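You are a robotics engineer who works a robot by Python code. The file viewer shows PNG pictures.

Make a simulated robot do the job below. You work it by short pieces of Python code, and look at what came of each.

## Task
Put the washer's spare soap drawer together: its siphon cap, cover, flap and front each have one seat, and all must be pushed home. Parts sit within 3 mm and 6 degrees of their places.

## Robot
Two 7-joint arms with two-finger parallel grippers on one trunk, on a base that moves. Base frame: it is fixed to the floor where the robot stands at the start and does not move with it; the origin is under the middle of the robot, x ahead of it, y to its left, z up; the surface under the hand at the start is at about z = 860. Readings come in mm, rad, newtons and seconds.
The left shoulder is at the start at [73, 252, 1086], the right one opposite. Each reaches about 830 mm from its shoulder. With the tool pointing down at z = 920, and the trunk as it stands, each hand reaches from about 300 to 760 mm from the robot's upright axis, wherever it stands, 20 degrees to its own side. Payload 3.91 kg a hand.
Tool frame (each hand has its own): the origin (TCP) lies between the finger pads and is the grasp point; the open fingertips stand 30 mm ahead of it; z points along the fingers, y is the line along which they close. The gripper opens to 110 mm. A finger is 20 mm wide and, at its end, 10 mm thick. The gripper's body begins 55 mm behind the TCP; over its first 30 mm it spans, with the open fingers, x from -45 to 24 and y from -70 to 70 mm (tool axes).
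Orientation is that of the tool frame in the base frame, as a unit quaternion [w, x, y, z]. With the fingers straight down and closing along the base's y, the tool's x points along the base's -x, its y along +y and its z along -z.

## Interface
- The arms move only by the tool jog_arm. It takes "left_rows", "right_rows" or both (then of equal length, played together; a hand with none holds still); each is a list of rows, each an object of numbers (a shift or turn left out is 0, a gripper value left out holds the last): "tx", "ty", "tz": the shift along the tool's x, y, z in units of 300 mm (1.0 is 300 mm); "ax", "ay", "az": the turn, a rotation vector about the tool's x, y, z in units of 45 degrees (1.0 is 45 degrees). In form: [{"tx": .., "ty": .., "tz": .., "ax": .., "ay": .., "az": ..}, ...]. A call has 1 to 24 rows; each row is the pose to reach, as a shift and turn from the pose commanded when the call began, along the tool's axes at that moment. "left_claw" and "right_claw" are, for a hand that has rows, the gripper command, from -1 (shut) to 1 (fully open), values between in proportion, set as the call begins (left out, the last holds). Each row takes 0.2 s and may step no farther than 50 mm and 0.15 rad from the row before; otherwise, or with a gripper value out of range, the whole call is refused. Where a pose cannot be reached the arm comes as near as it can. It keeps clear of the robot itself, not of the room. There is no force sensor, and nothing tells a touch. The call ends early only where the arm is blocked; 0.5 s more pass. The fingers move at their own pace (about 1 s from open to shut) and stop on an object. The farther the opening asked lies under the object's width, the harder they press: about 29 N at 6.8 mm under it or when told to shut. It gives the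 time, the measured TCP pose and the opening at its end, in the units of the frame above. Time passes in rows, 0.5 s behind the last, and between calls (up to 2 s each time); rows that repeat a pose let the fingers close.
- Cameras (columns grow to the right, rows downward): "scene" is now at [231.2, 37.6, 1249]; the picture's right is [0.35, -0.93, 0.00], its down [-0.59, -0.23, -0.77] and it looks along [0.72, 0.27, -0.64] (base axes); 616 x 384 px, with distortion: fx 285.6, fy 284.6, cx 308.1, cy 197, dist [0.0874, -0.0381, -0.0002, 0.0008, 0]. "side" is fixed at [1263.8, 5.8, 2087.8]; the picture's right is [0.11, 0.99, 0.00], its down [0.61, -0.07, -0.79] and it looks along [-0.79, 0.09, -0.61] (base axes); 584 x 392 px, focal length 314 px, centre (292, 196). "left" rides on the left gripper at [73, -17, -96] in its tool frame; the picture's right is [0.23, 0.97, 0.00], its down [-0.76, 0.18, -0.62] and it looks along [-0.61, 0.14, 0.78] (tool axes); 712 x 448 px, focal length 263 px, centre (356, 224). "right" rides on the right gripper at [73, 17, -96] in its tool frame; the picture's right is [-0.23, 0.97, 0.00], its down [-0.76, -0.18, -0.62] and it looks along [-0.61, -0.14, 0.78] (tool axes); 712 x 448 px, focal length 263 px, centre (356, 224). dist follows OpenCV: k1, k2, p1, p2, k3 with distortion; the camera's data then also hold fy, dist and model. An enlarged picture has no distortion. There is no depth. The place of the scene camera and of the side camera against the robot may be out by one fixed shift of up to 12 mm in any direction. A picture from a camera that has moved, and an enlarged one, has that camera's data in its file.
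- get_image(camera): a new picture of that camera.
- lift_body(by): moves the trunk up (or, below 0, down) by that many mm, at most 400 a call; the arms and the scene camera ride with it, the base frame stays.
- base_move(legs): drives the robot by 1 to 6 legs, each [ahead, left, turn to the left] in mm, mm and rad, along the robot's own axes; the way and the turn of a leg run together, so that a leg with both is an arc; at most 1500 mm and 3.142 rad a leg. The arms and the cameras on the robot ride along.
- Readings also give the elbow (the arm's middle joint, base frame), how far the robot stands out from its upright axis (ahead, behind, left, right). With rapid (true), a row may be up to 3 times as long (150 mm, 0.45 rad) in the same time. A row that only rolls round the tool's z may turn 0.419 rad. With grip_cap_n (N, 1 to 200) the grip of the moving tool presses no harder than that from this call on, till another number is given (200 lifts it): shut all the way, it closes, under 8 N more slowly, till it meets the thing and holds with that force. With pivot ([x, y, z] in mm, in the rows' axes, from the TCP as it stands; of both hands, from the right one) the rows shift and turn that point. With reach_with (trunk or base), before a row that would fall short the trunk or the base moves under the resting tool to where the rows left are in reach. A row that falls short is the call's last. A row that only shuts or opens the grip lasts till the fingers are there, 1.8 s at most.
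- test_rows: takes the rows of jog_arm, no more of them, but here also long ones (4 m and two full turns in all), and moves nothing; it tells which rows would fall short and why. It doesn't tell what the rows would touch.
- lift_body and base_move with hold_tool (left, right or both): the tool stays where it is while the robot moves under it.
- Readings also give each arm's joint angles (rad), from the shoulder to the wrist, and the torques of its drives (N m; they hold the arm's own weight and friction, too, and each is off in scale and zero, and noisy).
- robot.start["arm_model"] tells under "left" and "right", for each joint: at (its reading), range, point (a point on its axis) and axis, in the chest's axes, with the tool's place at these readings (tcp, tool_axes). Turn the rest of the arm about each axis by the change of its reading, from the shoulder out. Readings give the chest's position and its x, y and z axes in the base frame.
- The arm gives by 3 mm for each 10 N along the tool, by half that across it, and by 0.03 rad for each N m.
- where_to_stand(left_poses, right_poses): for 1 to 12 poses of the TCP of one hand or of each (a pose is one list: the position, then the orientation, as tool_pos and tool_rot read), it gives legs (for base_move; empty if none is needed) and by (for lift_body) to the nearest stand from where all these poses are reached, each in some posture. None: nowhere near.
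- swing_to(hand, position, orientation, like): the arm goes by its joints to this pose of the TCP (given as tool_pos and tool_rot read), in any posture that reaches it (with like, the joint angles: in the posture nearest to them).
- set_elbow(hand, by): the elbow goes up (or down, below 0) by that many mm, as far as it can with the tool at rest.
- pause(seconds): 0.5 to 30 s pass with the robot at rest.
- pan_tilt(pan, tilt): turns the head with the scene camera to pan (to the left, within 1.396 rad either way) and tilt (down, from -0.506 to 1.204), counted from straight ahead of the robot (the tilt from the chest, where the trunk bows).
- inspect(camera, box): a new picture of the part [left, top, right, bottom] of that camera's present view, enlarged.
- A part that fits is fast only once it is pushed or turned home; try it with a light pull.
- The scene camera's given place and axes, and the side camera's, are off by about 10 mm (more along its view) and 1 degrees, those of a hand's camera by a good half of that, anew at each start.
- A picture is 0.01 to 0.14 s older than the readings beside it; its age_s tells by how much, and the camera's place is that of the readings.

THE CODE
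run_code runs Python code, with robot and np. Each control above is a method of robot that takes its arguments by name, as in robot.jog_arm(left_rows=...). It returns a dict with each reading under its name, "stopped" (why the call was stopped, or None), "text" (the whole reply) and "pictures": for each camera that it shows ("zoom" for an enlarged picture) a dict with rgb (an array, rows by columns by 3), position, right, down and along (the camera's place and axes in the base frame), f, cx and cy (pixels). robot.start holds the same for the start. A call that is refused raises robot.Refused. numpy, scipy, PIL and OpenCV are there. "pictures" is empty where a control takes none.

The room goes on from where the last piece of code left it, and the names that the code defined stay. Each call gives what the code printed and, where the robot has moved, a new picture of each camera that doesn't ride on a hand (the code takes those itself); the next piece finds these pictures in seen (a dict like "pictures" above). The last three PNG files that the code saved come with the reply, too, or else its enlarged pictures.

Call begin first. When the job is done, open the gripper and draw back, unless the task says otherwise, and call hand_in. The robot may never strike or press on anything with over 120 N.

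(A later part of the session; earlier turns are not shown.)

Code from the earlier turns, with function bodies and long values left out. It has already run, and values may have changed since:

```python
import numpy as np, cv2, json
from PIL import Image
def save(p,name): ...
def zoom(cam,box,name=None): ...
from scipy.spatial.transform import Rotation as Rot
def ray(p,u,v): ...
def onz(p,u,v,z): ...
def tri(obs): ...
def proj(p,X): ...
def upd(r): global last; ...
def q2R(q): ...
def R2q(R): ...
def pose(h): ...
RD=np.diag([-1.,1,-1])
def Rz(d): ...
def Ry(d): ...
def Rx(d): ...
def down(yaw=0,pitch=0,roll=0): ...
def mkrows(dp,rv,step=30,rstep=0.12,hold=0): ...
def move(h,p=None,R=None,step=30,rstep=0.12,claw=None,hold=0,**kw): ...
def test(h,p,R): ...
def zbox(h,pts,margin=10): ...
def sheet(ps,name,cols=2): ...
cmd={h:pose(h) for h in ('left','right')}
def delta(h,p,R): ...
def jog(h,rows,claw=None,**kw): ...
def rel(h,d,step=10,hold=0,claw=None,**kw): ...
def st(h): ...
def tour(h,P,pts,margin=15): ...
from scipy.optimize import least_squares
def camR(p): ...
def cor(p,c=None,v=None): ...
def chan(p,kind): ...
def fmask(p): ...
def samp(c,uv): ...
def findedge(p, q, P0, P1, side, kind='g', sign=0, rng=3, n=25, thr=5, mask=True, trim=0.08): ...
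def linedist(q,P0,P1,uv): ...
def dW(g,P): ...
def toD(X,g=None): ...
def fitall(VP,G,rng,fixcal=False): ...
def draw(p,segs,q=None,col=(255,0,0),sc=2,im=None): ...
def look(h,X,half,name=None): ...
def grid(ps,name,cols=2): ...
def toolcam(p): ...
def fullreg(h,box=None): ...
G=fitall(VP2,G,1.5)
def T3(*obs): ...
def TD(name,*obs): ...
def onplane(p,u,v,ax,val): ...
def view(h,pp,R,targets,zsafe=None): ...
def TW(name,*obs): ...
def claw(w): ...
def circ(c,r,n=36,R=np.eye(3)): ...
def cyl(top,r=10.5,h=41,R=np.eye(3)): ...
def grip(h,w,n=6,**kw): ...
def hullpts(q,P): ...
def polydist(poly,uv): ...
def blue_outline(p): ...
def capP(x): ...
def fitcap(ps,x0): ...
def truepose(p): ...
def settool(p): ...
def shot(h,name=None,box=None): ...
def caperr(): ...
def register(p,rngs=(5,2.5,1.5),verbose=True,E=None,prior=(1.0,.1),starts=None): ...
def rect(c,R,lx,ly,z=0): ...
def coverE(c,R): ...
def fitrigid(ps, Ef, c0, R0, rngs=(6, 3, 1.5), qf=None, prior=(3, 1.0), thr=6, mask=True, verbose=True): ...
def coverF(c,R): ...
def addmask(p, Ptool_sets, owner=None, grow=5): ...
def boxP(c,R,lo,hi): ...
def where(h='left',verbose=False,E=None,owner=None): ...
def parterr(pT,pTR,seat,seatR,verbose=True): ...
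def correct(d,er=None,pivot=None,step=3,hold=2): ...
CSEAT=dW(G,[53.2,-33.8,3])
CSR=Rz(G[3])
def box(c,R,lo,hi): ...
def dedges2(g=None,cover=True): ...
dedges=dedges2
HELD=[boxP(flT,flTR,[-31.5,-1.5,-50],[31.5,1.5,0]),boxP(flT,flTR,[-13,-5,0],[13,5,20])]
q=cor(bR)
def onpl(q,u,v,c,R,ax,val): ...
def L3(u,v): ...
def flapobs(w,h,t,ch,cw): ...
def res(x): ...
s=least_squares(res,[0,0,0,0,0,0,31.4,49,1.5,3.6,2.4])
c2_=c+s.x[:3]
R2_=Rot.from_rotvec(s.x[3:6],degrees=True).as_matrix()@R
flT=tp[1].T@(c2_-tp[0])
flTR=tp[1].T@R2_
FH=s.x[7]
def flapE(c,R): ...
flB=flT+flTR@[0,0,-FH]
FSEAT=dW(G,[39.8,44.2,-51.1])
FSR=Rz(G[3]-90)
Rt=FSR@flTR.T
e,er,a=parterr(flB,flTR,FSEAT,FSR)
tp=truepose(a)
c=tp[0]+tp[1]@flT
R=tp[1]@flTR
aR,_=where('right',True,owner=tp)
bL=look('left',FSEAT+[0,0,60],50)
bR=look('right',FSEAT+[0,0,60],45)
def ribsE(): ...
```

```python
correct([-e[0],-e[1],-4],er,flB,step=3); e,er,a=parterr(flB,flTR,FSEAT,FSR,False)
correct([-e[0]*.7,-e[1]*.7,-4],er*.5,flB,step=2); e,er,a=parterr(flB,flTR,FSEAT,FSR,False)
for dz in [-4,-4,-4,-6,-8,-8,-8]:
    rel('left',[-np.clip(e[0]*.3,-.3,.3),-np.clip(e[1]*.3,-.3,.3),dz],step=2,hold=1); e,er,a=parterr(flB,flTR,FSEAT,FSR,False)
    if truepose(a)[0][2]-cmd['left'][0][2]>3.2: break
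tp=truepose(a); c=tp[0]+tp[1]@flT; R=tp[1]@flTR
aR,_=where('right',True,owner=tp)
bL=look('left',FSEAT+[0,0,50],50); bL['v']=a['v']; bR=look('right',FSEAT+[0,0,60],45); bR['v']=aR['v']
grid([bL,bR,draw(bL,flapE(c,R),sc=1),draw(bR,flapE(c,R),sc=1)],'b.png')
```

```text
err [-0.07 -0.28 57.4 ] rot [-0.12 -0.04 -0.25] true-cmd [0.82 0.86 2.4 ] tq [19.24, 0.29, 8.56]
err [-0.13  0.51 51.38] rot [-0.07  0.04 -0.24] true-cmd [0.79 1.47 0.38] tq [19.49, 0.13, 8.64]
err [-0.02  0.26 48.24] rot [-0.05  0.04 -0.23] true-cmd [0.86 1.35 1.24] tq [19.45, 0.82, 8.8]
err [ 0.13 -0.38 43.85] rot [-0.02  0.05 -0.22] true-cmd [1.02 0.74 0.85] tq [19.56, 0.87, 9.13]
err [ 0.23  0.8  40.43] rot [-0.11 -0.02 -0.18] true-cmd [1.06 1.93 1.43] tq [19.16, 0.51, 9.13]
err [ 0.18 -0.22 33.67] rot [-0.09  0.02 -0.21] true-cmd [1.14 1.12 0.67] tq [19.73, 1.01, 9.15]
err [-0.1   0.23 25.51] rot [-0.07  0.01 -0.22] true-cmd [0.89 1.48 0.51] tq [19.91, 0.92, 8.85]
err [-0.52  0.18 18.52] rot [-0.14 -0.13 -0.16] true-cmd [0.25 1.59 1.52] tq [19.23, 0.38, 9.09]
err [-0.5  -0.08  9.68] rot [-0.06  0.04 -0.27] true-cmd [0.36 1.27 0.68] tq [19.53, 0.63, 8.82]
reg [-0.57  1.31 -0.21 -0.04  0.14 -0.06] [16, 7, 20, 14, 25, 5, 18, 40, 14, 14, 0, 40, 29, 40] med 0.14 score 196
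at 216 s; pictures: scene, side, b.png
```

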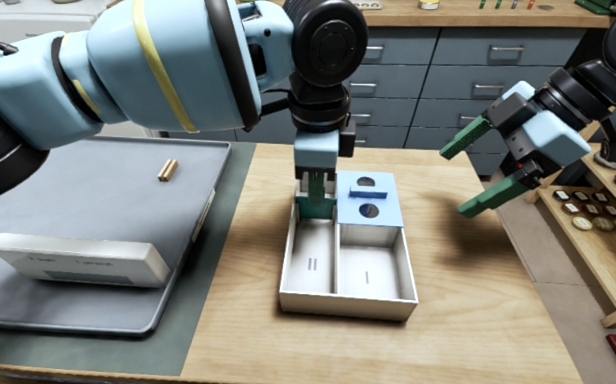

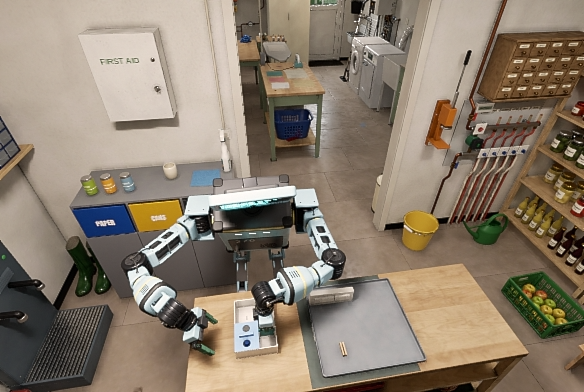

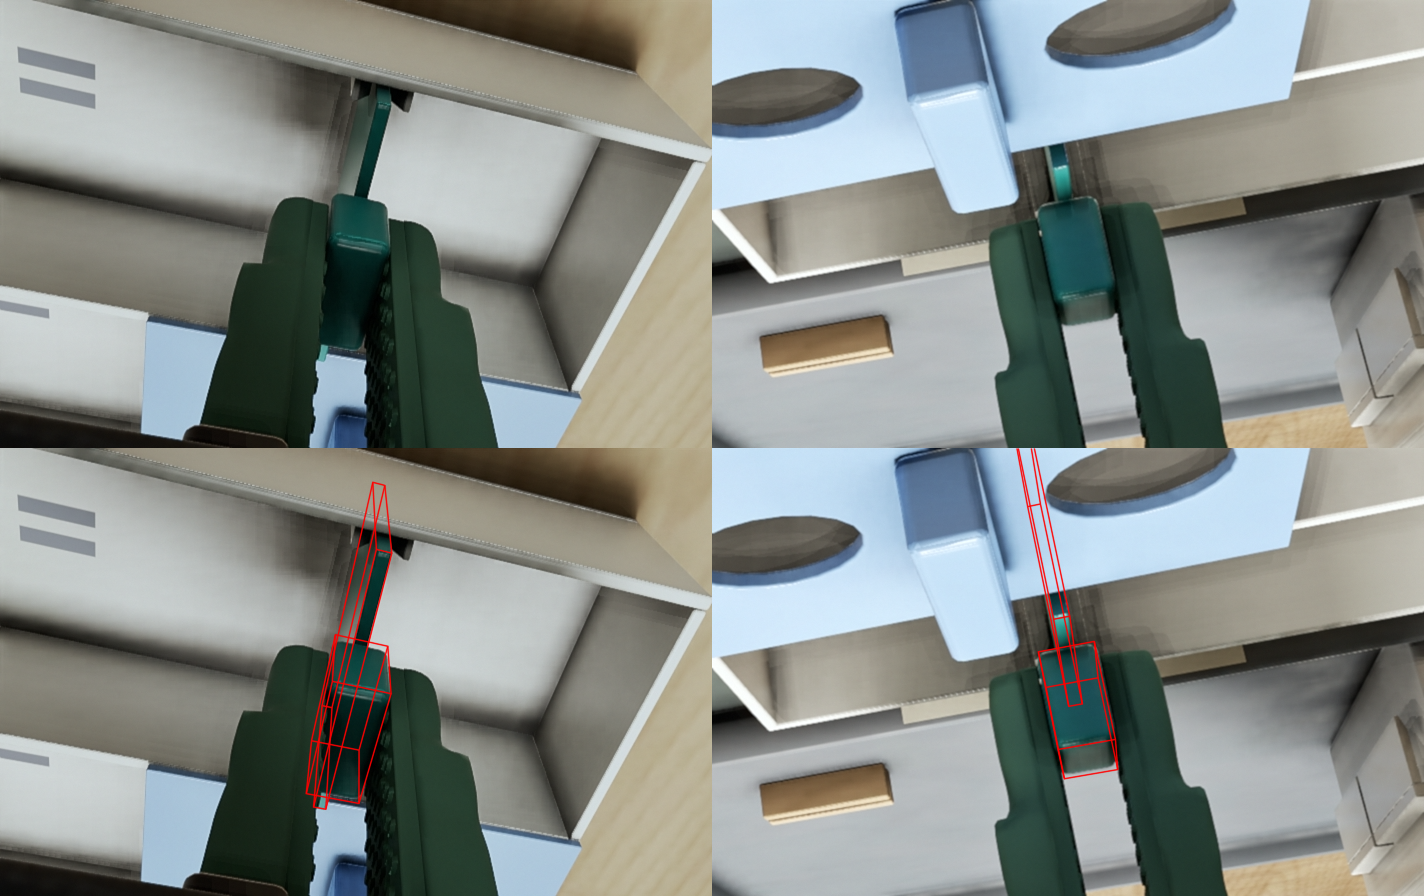

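```python
rel('left',[0.3,0,-4],step=2,hold=1); e,er,a=parterr(flB,flTR,FSEAT,FSR,False)
for i in range(8):
    rel('left',[0,0,-2.5],step=1.5,hold=1); e,er,a=parterr(flB,flTR,FSEAT,FSR,False)
    if truepose(a)[0][2]-cmd['left'][0][2]>7.2: break
tp=truepose(a); c=tp[0]+tp[1]@flT; R=tp[1]@flTR
aR,_=where('right',True,owner=tp)
bL=look('left',FSEAT+[0,0,50],50); bL['v']=a['v']; bR=look('right',FSEAT+[0,0,60],45); bR['v']=aR['v']
grid([bL,bR,draw(bL,flapE(c,R),sc=1),draw(bR,flapE(c,R),sc=1)],'b.png')
```

```text
err [ 0.18 -0.39  5.79] rot [-0.    0.   -0.23] true-cmd [0.67 0.89 0.79] tq [19.29, 0.52, 9.03]
err [ 0.21 -0.42  4.14] rot [-0.13 -0.01 -0.24] true-cmd [0.68 1.03 1.64] tq [19.51, 0.63, 8.99]
err [ 0.33 -0.36  1.48] rot [-0.12 -0.02 -0.23] true-cmd [0.8  1.08 1.48] tq [19.87, 0.73, 9.06]
err [ 0.4  -0.32  0.26] rot [-0.02 -0.09 -0.22] true-cmd [0.77 0.98 2.77] tq [18.76, 0.03, 7.82]
err [ 0.4  -0.25  0.21] rot [ 0.04 -0.13 -0.2 ] true-cmd [0.72 0.97 5.21] tq [16.77, 0.09, 6.97]
err [ 0.43 -0.37  0.1 ] rot [ 0.05 -0.19 -0.26] true-cmd [0.66 0.84 7.6 ] tq [14.3, -0.26, 5.29]
reg [ 0.43  2.16 -0.06 -0.03  0.15 -0.1 ] [4, 8, 14, 15, 25, 4, 18, 40, 15, 14, 0, 40, 27, 40] med 0.18 score 177
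at 221 s; pictures: scene, side, b.png
```

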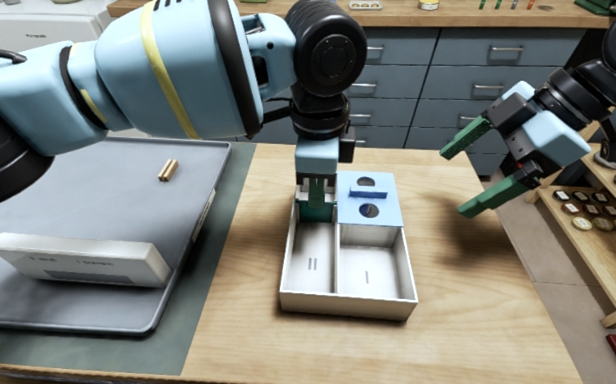

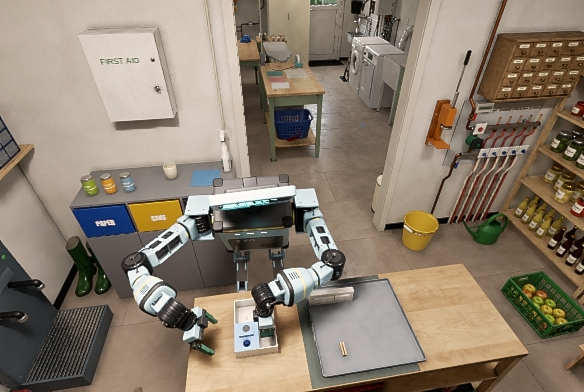

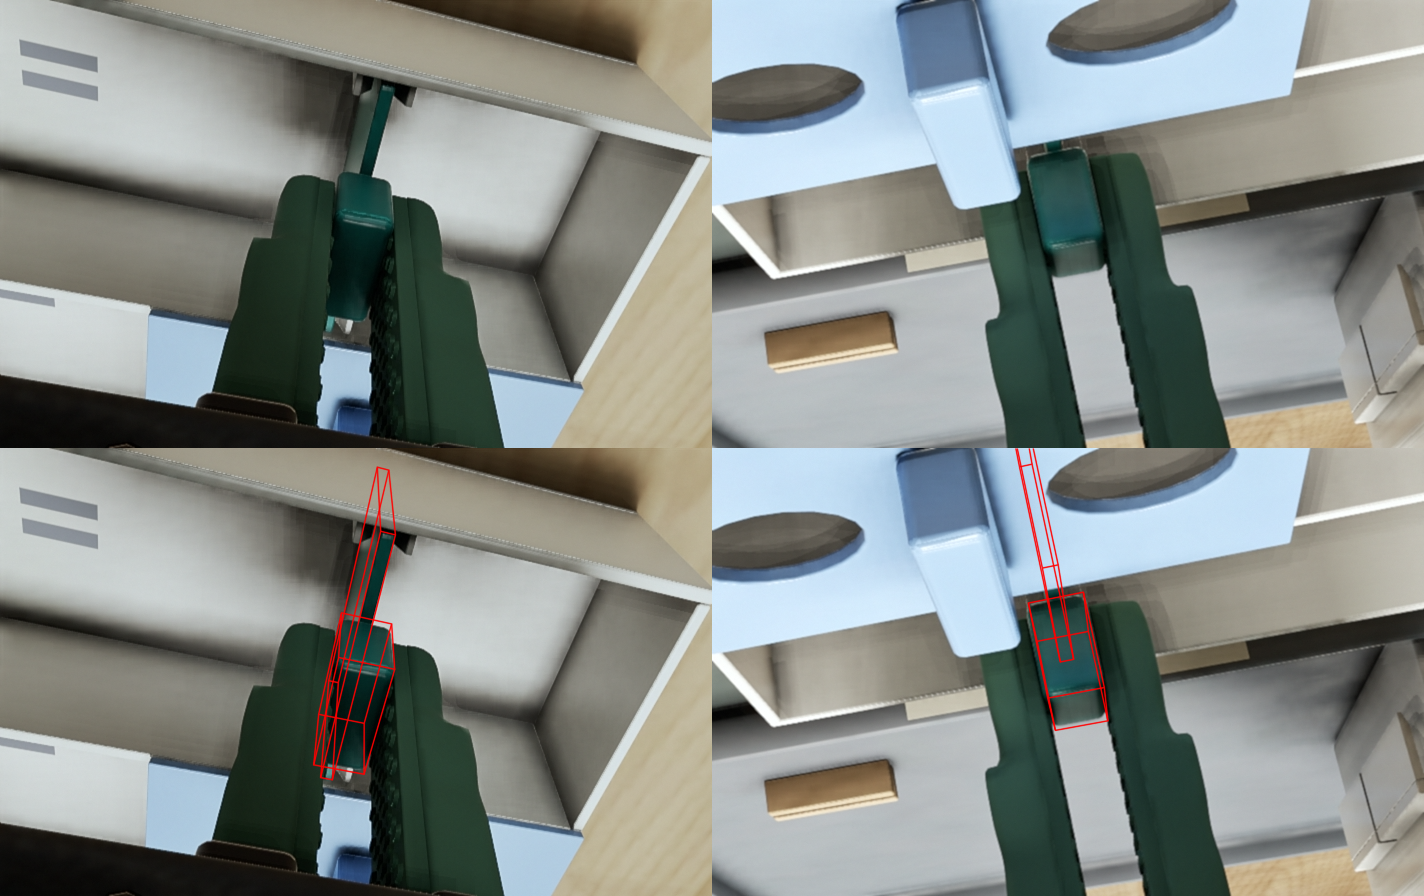

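```python
rel('left',[0,0,-2],step=1,hold=3); e,er,a=parterr(flB,flTR,FSEAT,FSR,False)
rel('left',[0,0,8.4],step=2,hold=1); e,er,a=parterr(flB,flTR,FSEAT,FSR,False)
bx=zbox('right',np.array([dW(G,[110,-80,0]),dW(G,[110,-80,-55]),dW(G,[0,-80,-55]),dW(G,[50,44,30])]),8)
r0=shot('right',None,bx)
rel('left',[0,0,3.3],step=1,hold=3); e,er,a=parterr(flB,flTR,FSEAT,FSR,False)
r1=shot('right',None,bx)
rel('left',[0,0,-4.5],step=1,hold=2); e,er,a=parterr(flB,flTR,FSEAT,FSR,False)
r2=shot('right',None,bx)
grid([r0,r1,r2],'a.png')
```

```text
err [ 0.42 -0.4   0.1 ] rot [ 0.05 -0.27 -0.24] true-cmd [0.53 0.8  9.6 ] tq [12.27, -0.23, 4.02]
err [0.31 0.55 0.32] rot [-0.14 -0.09 -0.24] true-cmd [0.68 2.03 1.42] tq [18.2, 0.63, 8.17]
err [ 0.23 -0.09  3.19] rot [-0.1   0.01 -0.23] true-cmd [0.73 1.33 0.99] tq [19.76, 0.09, 9.07]
err [ 0.27 -0.11  0.21] rot [-0.01 -0.02 -0.27] true-cmd [0.73 1.18 2.51] tq [18.86, -0.12, 8.14]
at 226 s; pictures: scene, side, a.png
```

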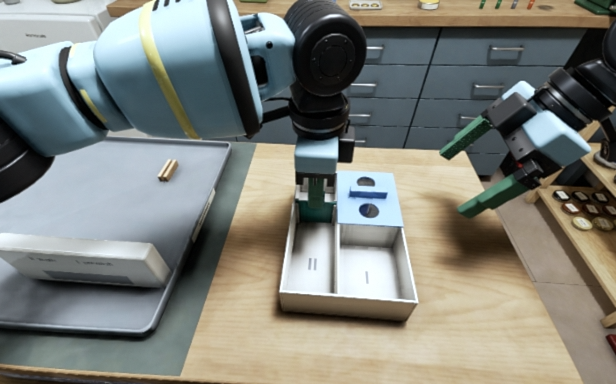

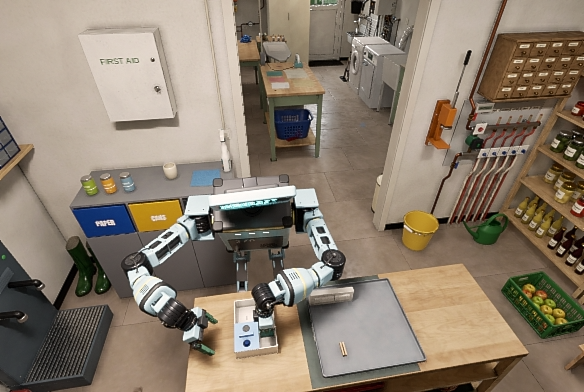

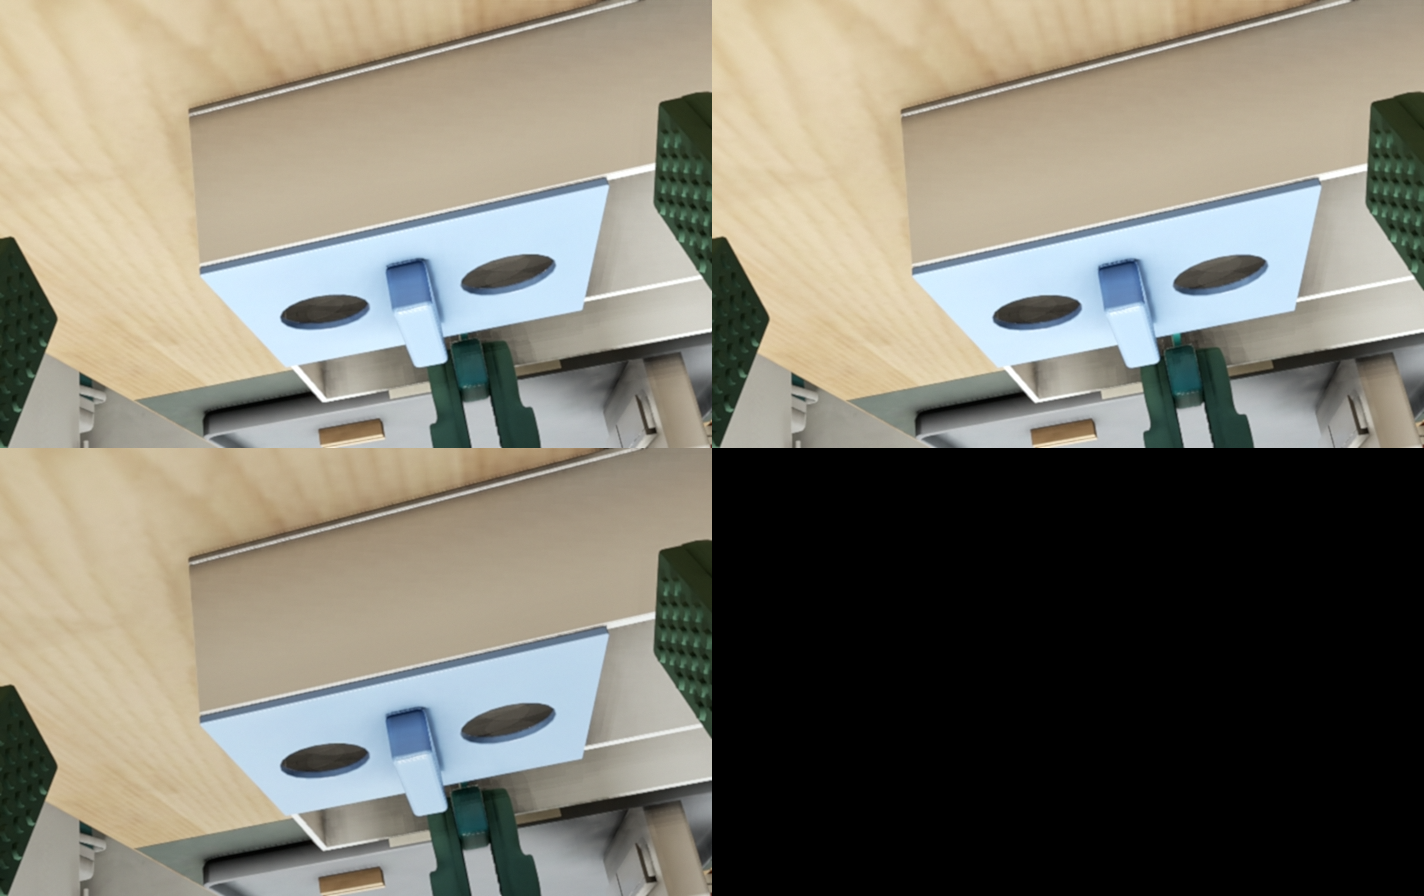

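```python
sc=robot.get_image(camera='scene')['pictures']['scene']
uv=proj(sc,FSEAT+[0,0,25])[0]
zz=zoom('scene',[uv[0]-52,uv[1]-32,uv[0]+52,uv[1]+32],'a.png')
zz2=zoom('side',[245,315,295,360],'b.png')
def tq(n=6):
    T=[]
    for i in range(n):
        r=upd(robot.pause(seconds=0.5)); T.append(r['left_joint torques'])
    return np.array(T)
T=tq(6); print(T)
```

```text
[[18.65  0.09  7.93  0.55 -0.05 -0.09 -0.04]
 [18.35  0.43  8.16  0.42 -0.03 -0.06 -0.04]
 [18.35  0.18  8.17  0.34 -0.02 -0.01 -0.05]
 [18.34  0.14  8.22  0.54 -0.06 -0.05 -0.03]
 [18.34  0.21  8.26  0.44 -0.05 -0.02 -0.03]
 [18.59  0.02  8.08  0.61 -0.06  0.   -0.06]]
at 229 s; pictures: scene, side, a.png, b.png
```

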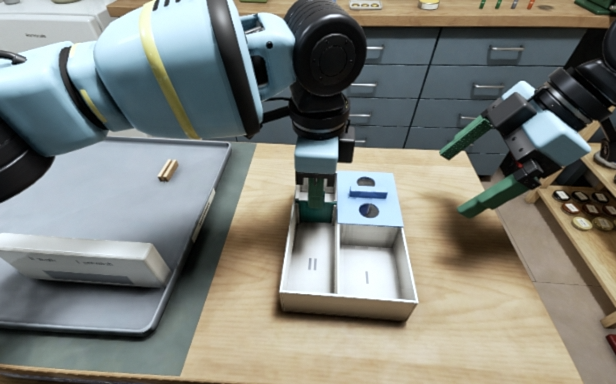

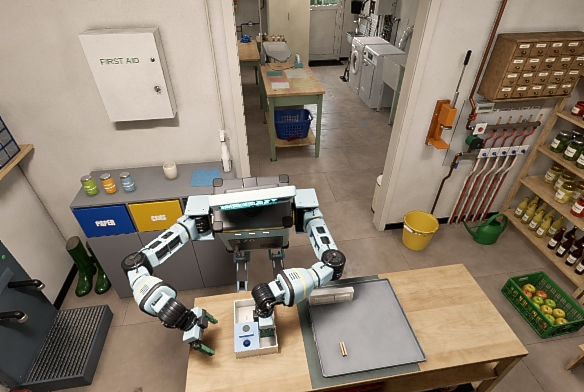

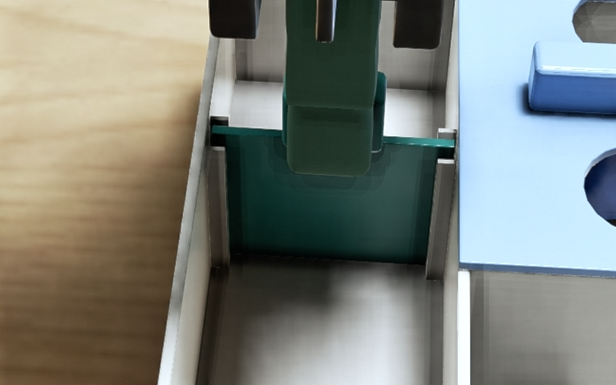

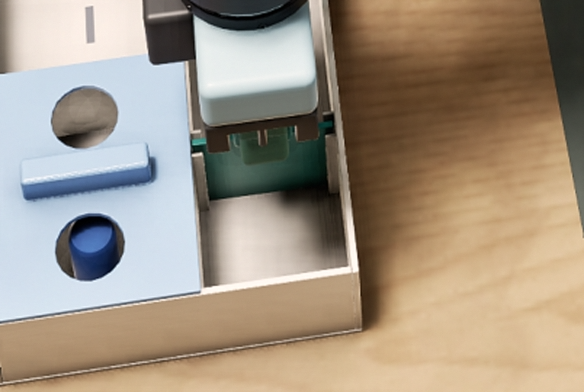

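```python
def probe(pT,pTR,seat,seatR,n=5):
    T=tq(n).mean(0)
    a,(p,R)=where(); e=p+R@pT-seat
    print('z %.2f lag %.2f  J1 %.2f J3 %.2f  xy'%(e[2],(p-cmd['left'][0])[2],T[0],T[2]),e[:2]); return e,T,a
PR=[]
for dz in [1,1,1,1,1,1,2,2,3]:
    rel('left',[0,0,dz],step=1); PR.append(probe(flB,flTR,FSEAT,FSR))
print('down')
for dz in [3,2,2,1,1,1,1,1,1]:
    rel('left',[0,0,-dz],step=1); PR.append(probe(flB,flTR,FSEAT,FSR))
```

```text
z 0.21 lag 1.51  J1 18.48 J3 8.13  xy [ 0.13 -0.01]
z 1.23 lag 1.53  J1 19.72 J3 9.06  xy [ 0.1  -0.07]
z 2.18 lag 1.48  J1 19.76 J3 9.02  xy [ 0.16 -0.03]
z 4.17 lag 2.47  J1 19.82 J3 9.03  xy [ 0.14 -0.41]
z 4.18 lag 1.48  J1 19.75 J3 9.01  xy [ 0.15 -0.4 ]
z 5.20 lag 1.50  J1 19.83 J3 9.01  xy [ 0.09 -0.2 ]
z 7.55 lag 1.85  J1 19.71 J3 9.02  xy [ 0.08 -0.17]
z 8.84 lag 1.14  J1 19.70 J3 9.01  xy [-0.44 -0.33]
z 11.94 lag 1.24  J1 19.73 J3 9.04  xy [-0.36 -0.4 ]
down
z 8.57 lag 0.87  J1 19.80 J3 9.06  xy [-0.31 -0.62]
z 7.09 lag 1.39  J1 19.80 J3 9.06  xy [-0.3  -0.57]
z 5.00 lag 1.30  J1 19.79 J3 9.06  xy [0.42 0.6 ]
z 3.92 lag 1.22  J1 19.85 J3 9.09  xy [0.43 0.54]
z 2.84 lag 1.14  J1 19.79 J3 9.05  xy [0.44 0.47]
z 1.84 lag 1.14  J1 19.85 J3 9.07  xy [0.41 0.53]
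z 0.73 lag 1.03  J1 19.81 J3 9.00  xy [0.45 0.44]
z 0.20 lag 1.50  J1 19.01 J3 8.47  xy [0.38 0.41]
z 0.14 lag 2.45  J1 18.44 J3 8.16  xy [0.32 0.43]
at 285 s; pictures: scene, side, 740_zoom.png, 748_zoom.png, 756_zoom.png
```

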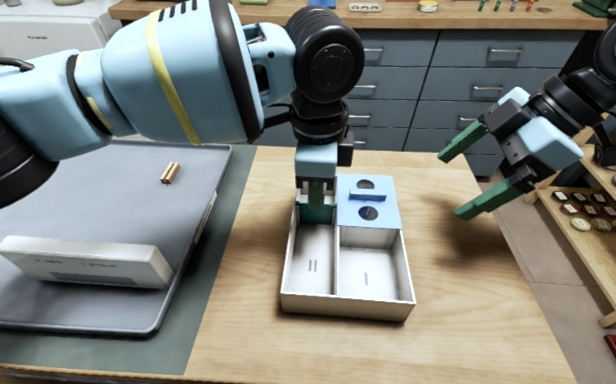

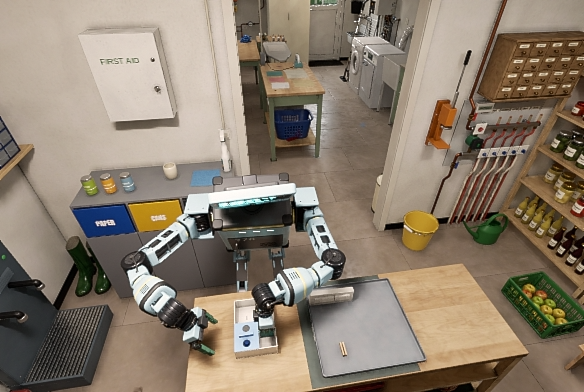

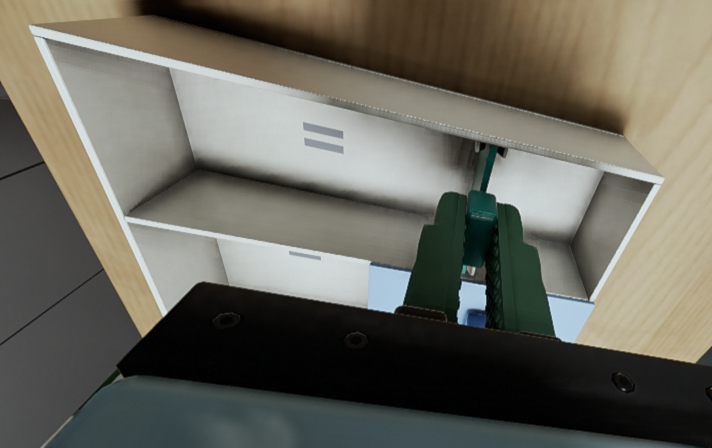

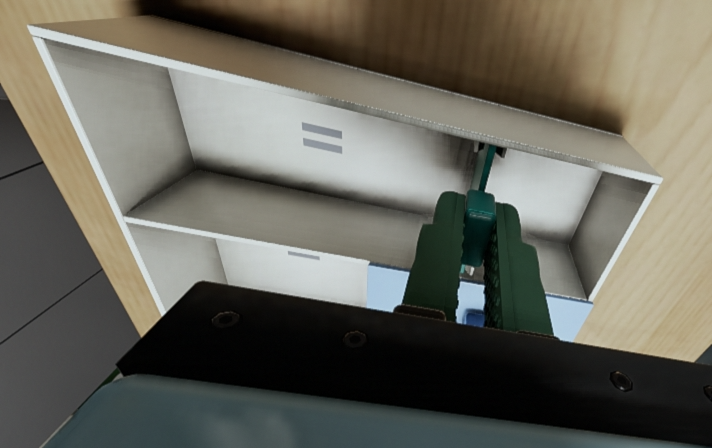

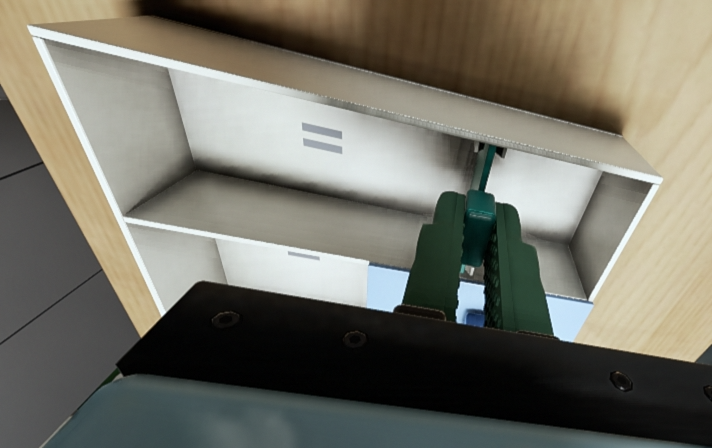

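```python
def probe(pT,pTR,seat,seatR,n=2):
    T=tq(n).mean(0)
    a,(p,R)=where(); e=p+R@pT-seat; er=Rot.from_matrix(R@pTR@seatR.T).as_rotvec(degrees=True)
    print('z %.2f lag %.2f  J1 %.2f J3 %.2f  xy'%(e[2],(p-cmd['left'][0])[2],T[0],T[2]),e[:2],'rot',er); return e,T,a
F=(flB,flTR,FSEAT,FSR)
rel('left',[0,0,3.5],step=1); e,T,a=probe(*F)
correct([-e[0],-e[1],0],[0,0,-0.23],flB); e,T,a=probe(*F)
rel('left',[0,0,-8],step=1.5); probe(*F)
rel('left',[0,0,-4],step=1.5); probe(*F)
rel('left',[0,0,-3],step=1.5); e,T,a=probe(*F)
bL=look('left',FSEAT+[0,0,50],50); bL['v']=a['v']; tp=truepose(a)
Image.fromarray(draw(bL,flapE(tp[0]+tp[1]@flT,tp[1]@flTR),sc=2)).save('a.png')
rel('left',[0,0,12],step=2); probe(*F)
rel('left',[0,0,3],step=1); probe(*F)
```

```text
z 1.91 lag 0.71  J1 19.81 J3 9.06  xy [ 0.23 -0.42] rot [-0.07 -0.02 -0.21]
z 1.82 lag 0.62  J1 20.00 J3 9.02  xy [0.16 0.58] rot [-0.11  0.01  0.29]
z 0.17 lag 6.97  J1 15.07 J3 5.83  xy [-0.41  0.51] rot [-0.01 -0.15  0.35]
z 0.07 lag 10.87  J1 11.74 J3 3.58  xy [-0.2   0.28] rot [-0.02 -0.14  0.32]
z -0.00 lag 13.80  J1 8.05 J3 1.04  xy [-0.01 -0.07] rot [-0.08 -0.43  0.32]
z 0.15 lag 1.95  J1 18.41 J3 7.94  xy [-0.22  0.72] rot [-0.09  0.    0.27]
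z 2.42 lag 1.22  J1 19.74 J3 9.03  xy [-0.36  0.52] rot [-0.06  0.06  0.21]
at 299 s; pictures: scene, side, a.png
```

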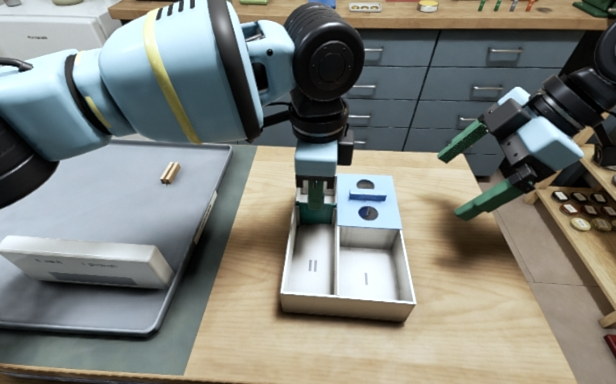

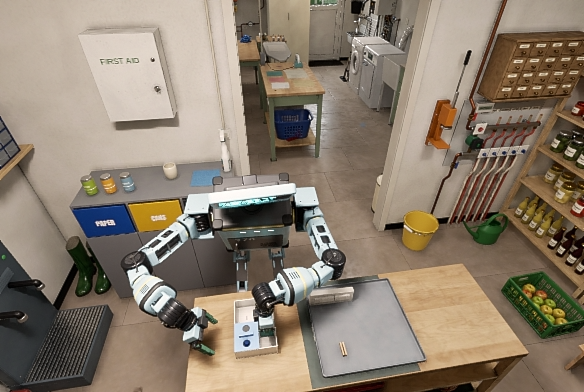

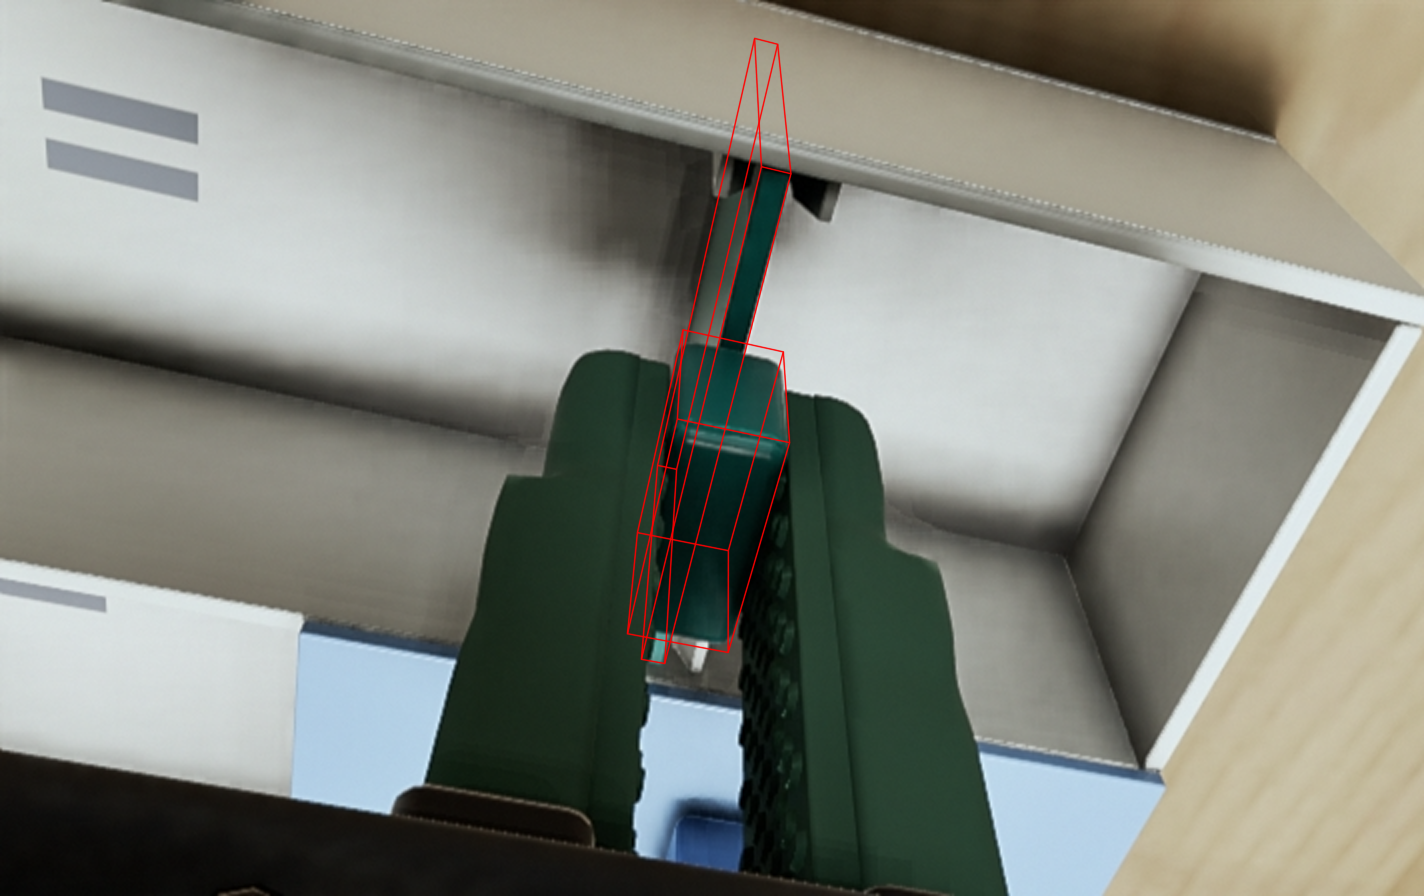

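```python
rel('left',[0.2,-0.4,25],step=4); rel('left',[0,0,30],step=5); rel('left',[0,0,25],step=12)
FSR2=Rz(G[3]+90); Rt=FSR2@flTR.T
move('left',None,down(3)); 
t=test('left',FSEAT+[0,0,51+30]-Rt@flB,Rt); print(t)
move('left',FSEAT+[0,0,51+30]-Rt@flB,Rt)
move('left',FSEAT+[0,0,51+8]-Rt@flB,Rt,step=8,hold=2); st('left')
F2=(flB,flTR,FSEAT,FSR2)
e,er,a=parterr(*F2); tp=truepose(a)
c=tp[0]+tp[1]@flT; R=tp[1]@flTR
aR,_=where('right',True,owner=tp)
bL=look('left',FSEAT+[0,0,60],50); bL['v']=a['v']; bR=look('right',FSEAT+[0,0,60],45); bR['v']=aR['v']
sc=robot.get_image(camera='scene')['pictures']['scene']
uv=proj(sc,FSEAT+[0,0,75])[0]
zz=zoom('scene',[uv[0]-52,uv[1]-32,uv[0]+52,uv[1]+32])
grid([draw(a,dedges(),sc=1),zz['rgb'],draw(bL,flapE(c,R)+ribsE(),sc=1),draw(bR,flapE(c,R)+ribsE(),sc=1)],'b.png')
```

```text
every row is in reach
left [ 619.2  -15.4 1003.9] ypr [92.43 -0.09  0.24] | meas-cmd [-1.83  0.31 -0.45] [ 0.06  0.13 -0.13] w 11.2 q [ 2.21  0.24 -1.49  1.41  1.68 -1.7   2.79] t 310.6
reg [-0.11  1.46  0.81  0.02 -0.06  0.1 ] [0, 27, 40, 40, 0, 18, 40, 40, 39, 39, 0, 12, 40, 25] med 0.24 score 257
err [-0.02  2.9  59.5 ] rot [0.01 0.22 0.02] true-cmd [0.28 2.89 0.5 ] tq [20.15, 0.0, 9.14]
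reg [ 0.23  2.62  1.19  0.09  0.1  -0.13] [17, 12, 18, 13, 25, 5, 19, 40, 14, 14, 0, 40, 33, 40] med 0.14 score 189
at 311 s; pictures: scene, side, b.png
```

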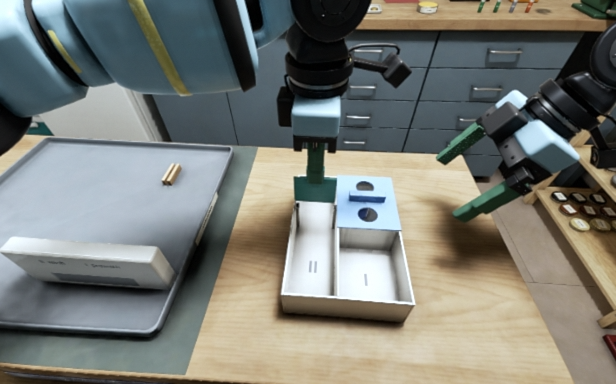

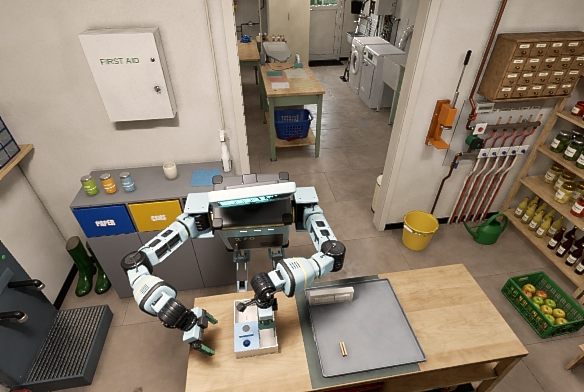

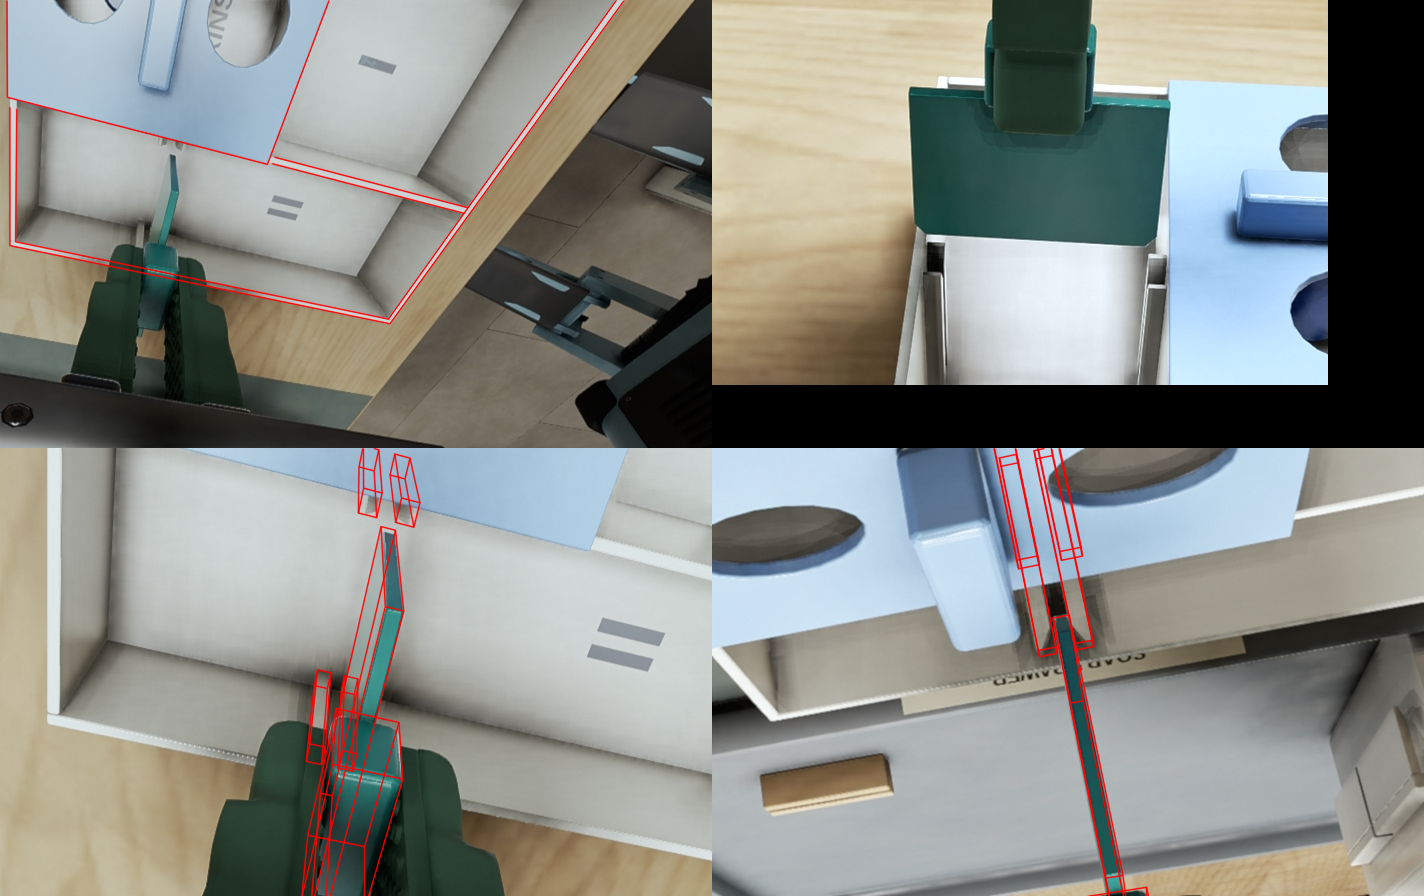

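```python
correct([-e[0],-e[1],-4],er*.7,flB,step=3); e,er,a=parterr(*F2,False)
correct([-e[0]*.7,-e[1]*.7,-3.5],er*.4,flB,step=2); e,er,a=parterr(*F2,False)
ok=True
for dz in [-4,-4,-4,-8,-10,-10,-8]:
    rel('left',[-np.clip(e[0]*.3,-.3,.3),-np.clip(e[1]*.3,-.3,.3),dz],step=2,hold=1); e,er,a=parterr(*F2,False)
    if truepose(a)[0][2]-cmd['left'][0][2]>3.2: ok=False; break
if ok:
    rel('left',[0,0,-e[2]-1],step=1.5); probe(*F2)
    rel('left',[0,0,-7],step=1.5); probe(*F2)
    rel('left',[0,0,7],step=1.5); probe(*F2)
    rel('left',[0,0,3.3],step=1); e,T,a=probe(*F2)
save(a,'a.png')
```

```text
err [ 0.65  0.06 55.8 ] rot [ 0.1  -0.31 -0.01] true-cmd [0.4  2.81 0.8 ] tq [19.69, 1.05, 9.13]
err [ 0.71 -0.91 52.51] rot [ 0.06 -0.32  0.01] true-cmd [0.74 1.88 1.01] tq [19.83, 0.43, 9.03]
err [ 0.55 -0.03 49.27] rot [ 0.02 -0.31  0.02] true-cmd [0.8  2.54 1.77] tq [19.64, 0.54, 8.94]
err [ 0.51 -0.21 44.62] rot [ 0.06 -0.29  0.01] true-cmd [0.95 2.29 1.12] tq [19.76, 0.9, 8.94]
err [ 0.04 -0.1  40.79] rot [ 0.14 -0.31  0.01] true-cmd [0.61 2.24 1.29] tq [19.29, 0.18, 8.89]
err [ 0.12  0.43 32.55] rot [ 0.07 -0.27  0.02] true-cmd [0.75 2.82 1.05] tq [19.7, 0.14, 8.9]
err [-0.   -0.16 22.4 ] rot [ 0.08 -0.3  -0.01] true-cmd [0.63 2.36 0.9 ] tq [19.55, 0.49, 8.96]
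err [ 0.03  0.1  12.43] rot [ 0.06 -0.25  0.01] true-cmd [0.73 2.6  0.93] tq [20.01, 0.78, 9.05]
err [0.16 0.   4.27] rot [ 0.08 -0.32 -0.01] true-cmd [0.77 2.5  0.76] tq [19.63, 0.48, 9.13]
z 0.29 lag 2.05  J1 18.65 J3 8.23  xy [ 0.19 -0.16] rot [-0.02 -0.32  0.01]
z 0.18 lag 8.94  J1 11.61 J3 3.79  xy [ 0.03 -0.29] rot [-0.05 -0.36  0.05]
z 0.28 lag 2.05  J1 18.27 J3 8.22  xy [-0.16  0.12] rot [-0.    0.05  0.01]
z 2.70 lag 1.17  J1 19.70 J3 9.05  xy [-0.35  0.15] rot [-0.07  0.05  0.01]
at 330 s; pictures: scene, side, a.png
```

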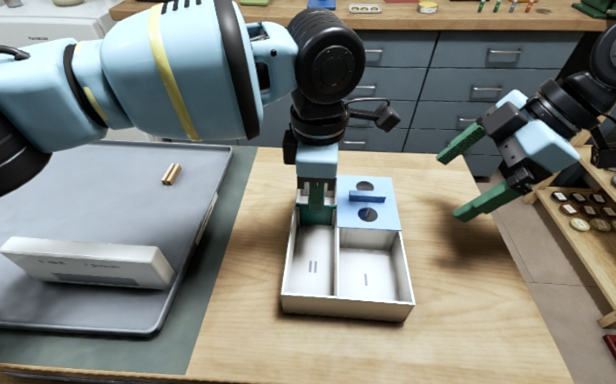

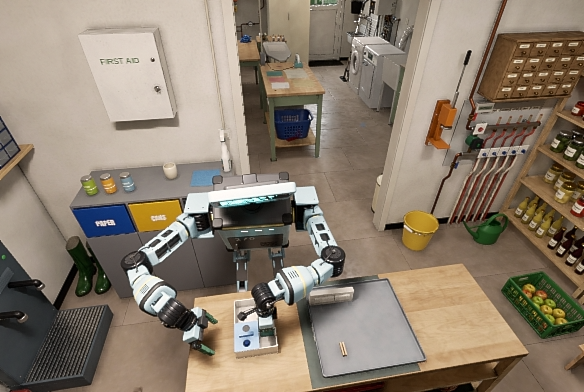

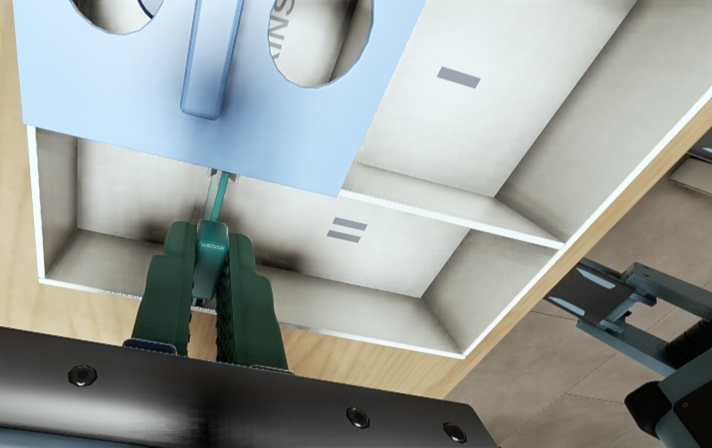

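```python
rel('left',[0.3,-0.1,-3.5],step=1.5); probe(*F2)
rel('left',[0,0,-6],step=1.5); probe(*F2)
rel('left',[0,0,6],step=1.5); e,T,a=probe(*F2)
pgrip=cmd['left'][0].copy()
grip('left',26,n=4); HELD0=HELD; HELD=[]
rel('left',[0,0,28],step=6)
grip('left',0,n=5); st('left')
a,tp=where(); print('tips above block',tp[0][2]-30-(FSEAT[2]+FH+20), toD(tp[0]))
rel('left',[0,0,-7],step=2); print(tq(2).mean(0))
for i in range(4):
    rel('left',[0,0,-2.5],step=1.5); T=tq(2).mean(0); a,tp=where(); lag=(tp[0]-cmd['left'][0])[2]; print('tips',tp[0][2]-30-(FSEAT[2]+FH+20),'lag',lag,T[:3])
    if lag>7: break
save(a,'a.png')
rel('left',[0,0,18],step=4)
```

```text
z 0.29 lag 2.26  J1 18.52 J3 8.28  xy [-0.35  0.11] rot [-0.04  0.09  0.  ]
z 0.17 lag 8.13  J1 13.08 J3 4.50  xy [-0.23 -0.01] rot [-0.05 -0.04  0.02]
z 0.26 lag 2.23  J1 18.38 J3 8.11  xy [-0.25 -0.09] rot [-0.08  0.06  0.01]
left [620.7 -18.9 970.8] ypr [92.59  0.08  0.24] | meas-cmd [ 0.43 -0.48 -0.59] [-0.06  0.16  0.04] w 0.1 q [ 2.15  0.25 -1.51  1.42  1.63 -1.66  2.8 ] t 339.7
tips above block 8.319962671152098 [40.39 44.73 56.27]
[19.8   0.35  9.21  0.04 -0.08 -0.03 -0.04]
tips -0.3794681770831403 lag 1.9087704833934822 [18.7  -0.01  8.37]
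tips -0.3973129346085216 lag 4.390925725868101 [16.27 -0.08  6.88]
tips -0.444133754872837 lag 6.8441049056037855 [14.53 -0.11  5.46]
tips -0.4594257398355239 lag 9.328812920641099 [11.75 -0.72  3.67]
at 350 s; pictures: scene, side, a.png
```

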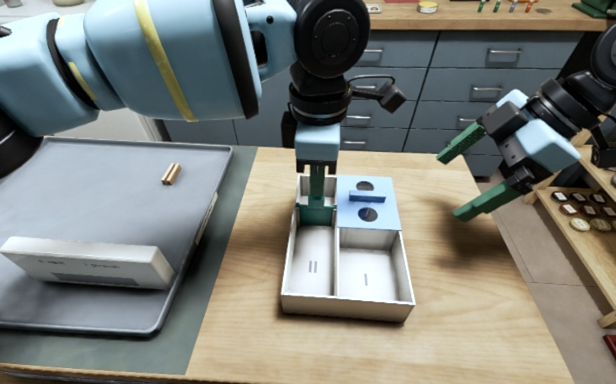

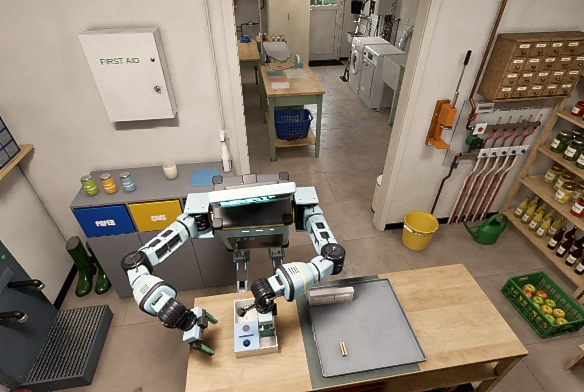

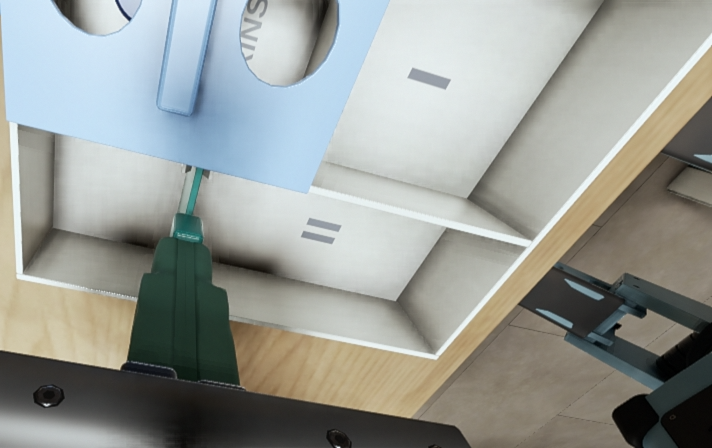

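```python
grip('left',26,n=4)
move('left',pgrip+[0,0,1],None,step=6,hold=1)
grip('left',0,n=6,grip_cap_n=12); HELD=HELD0
e0,T,a0=probe(*F2)
b0=look('right',FSEAT+[0,0,60],35)
rel('left',[0,0,3],step=1); e1,T,a1=probe(*F2)
b1=look('right',FSEAT+[0,0,60],35)
rel('left',[0,0,-4.5],step=1); probe(*F2)
grid([b0,b1],'a.png')
```

```text
z 0.21 lag 1.18  J1 19.87 J3 8.95  xy [ 0.42 -0.05] rot [-0.06  0.08  0.04]
z 3.24 lag 1.21  J1 19.73 J3 9.13  xy [ 0.36 -0.07] rot [-0.09  0.06  0.05]
z 0.17 lag 2.64  J1 18.30 J3 8.05  xy [ 0.48 -0.19] rot [-0.11 -0.01  0.04]
at 360 s; pictures: scene, side, a.png
```

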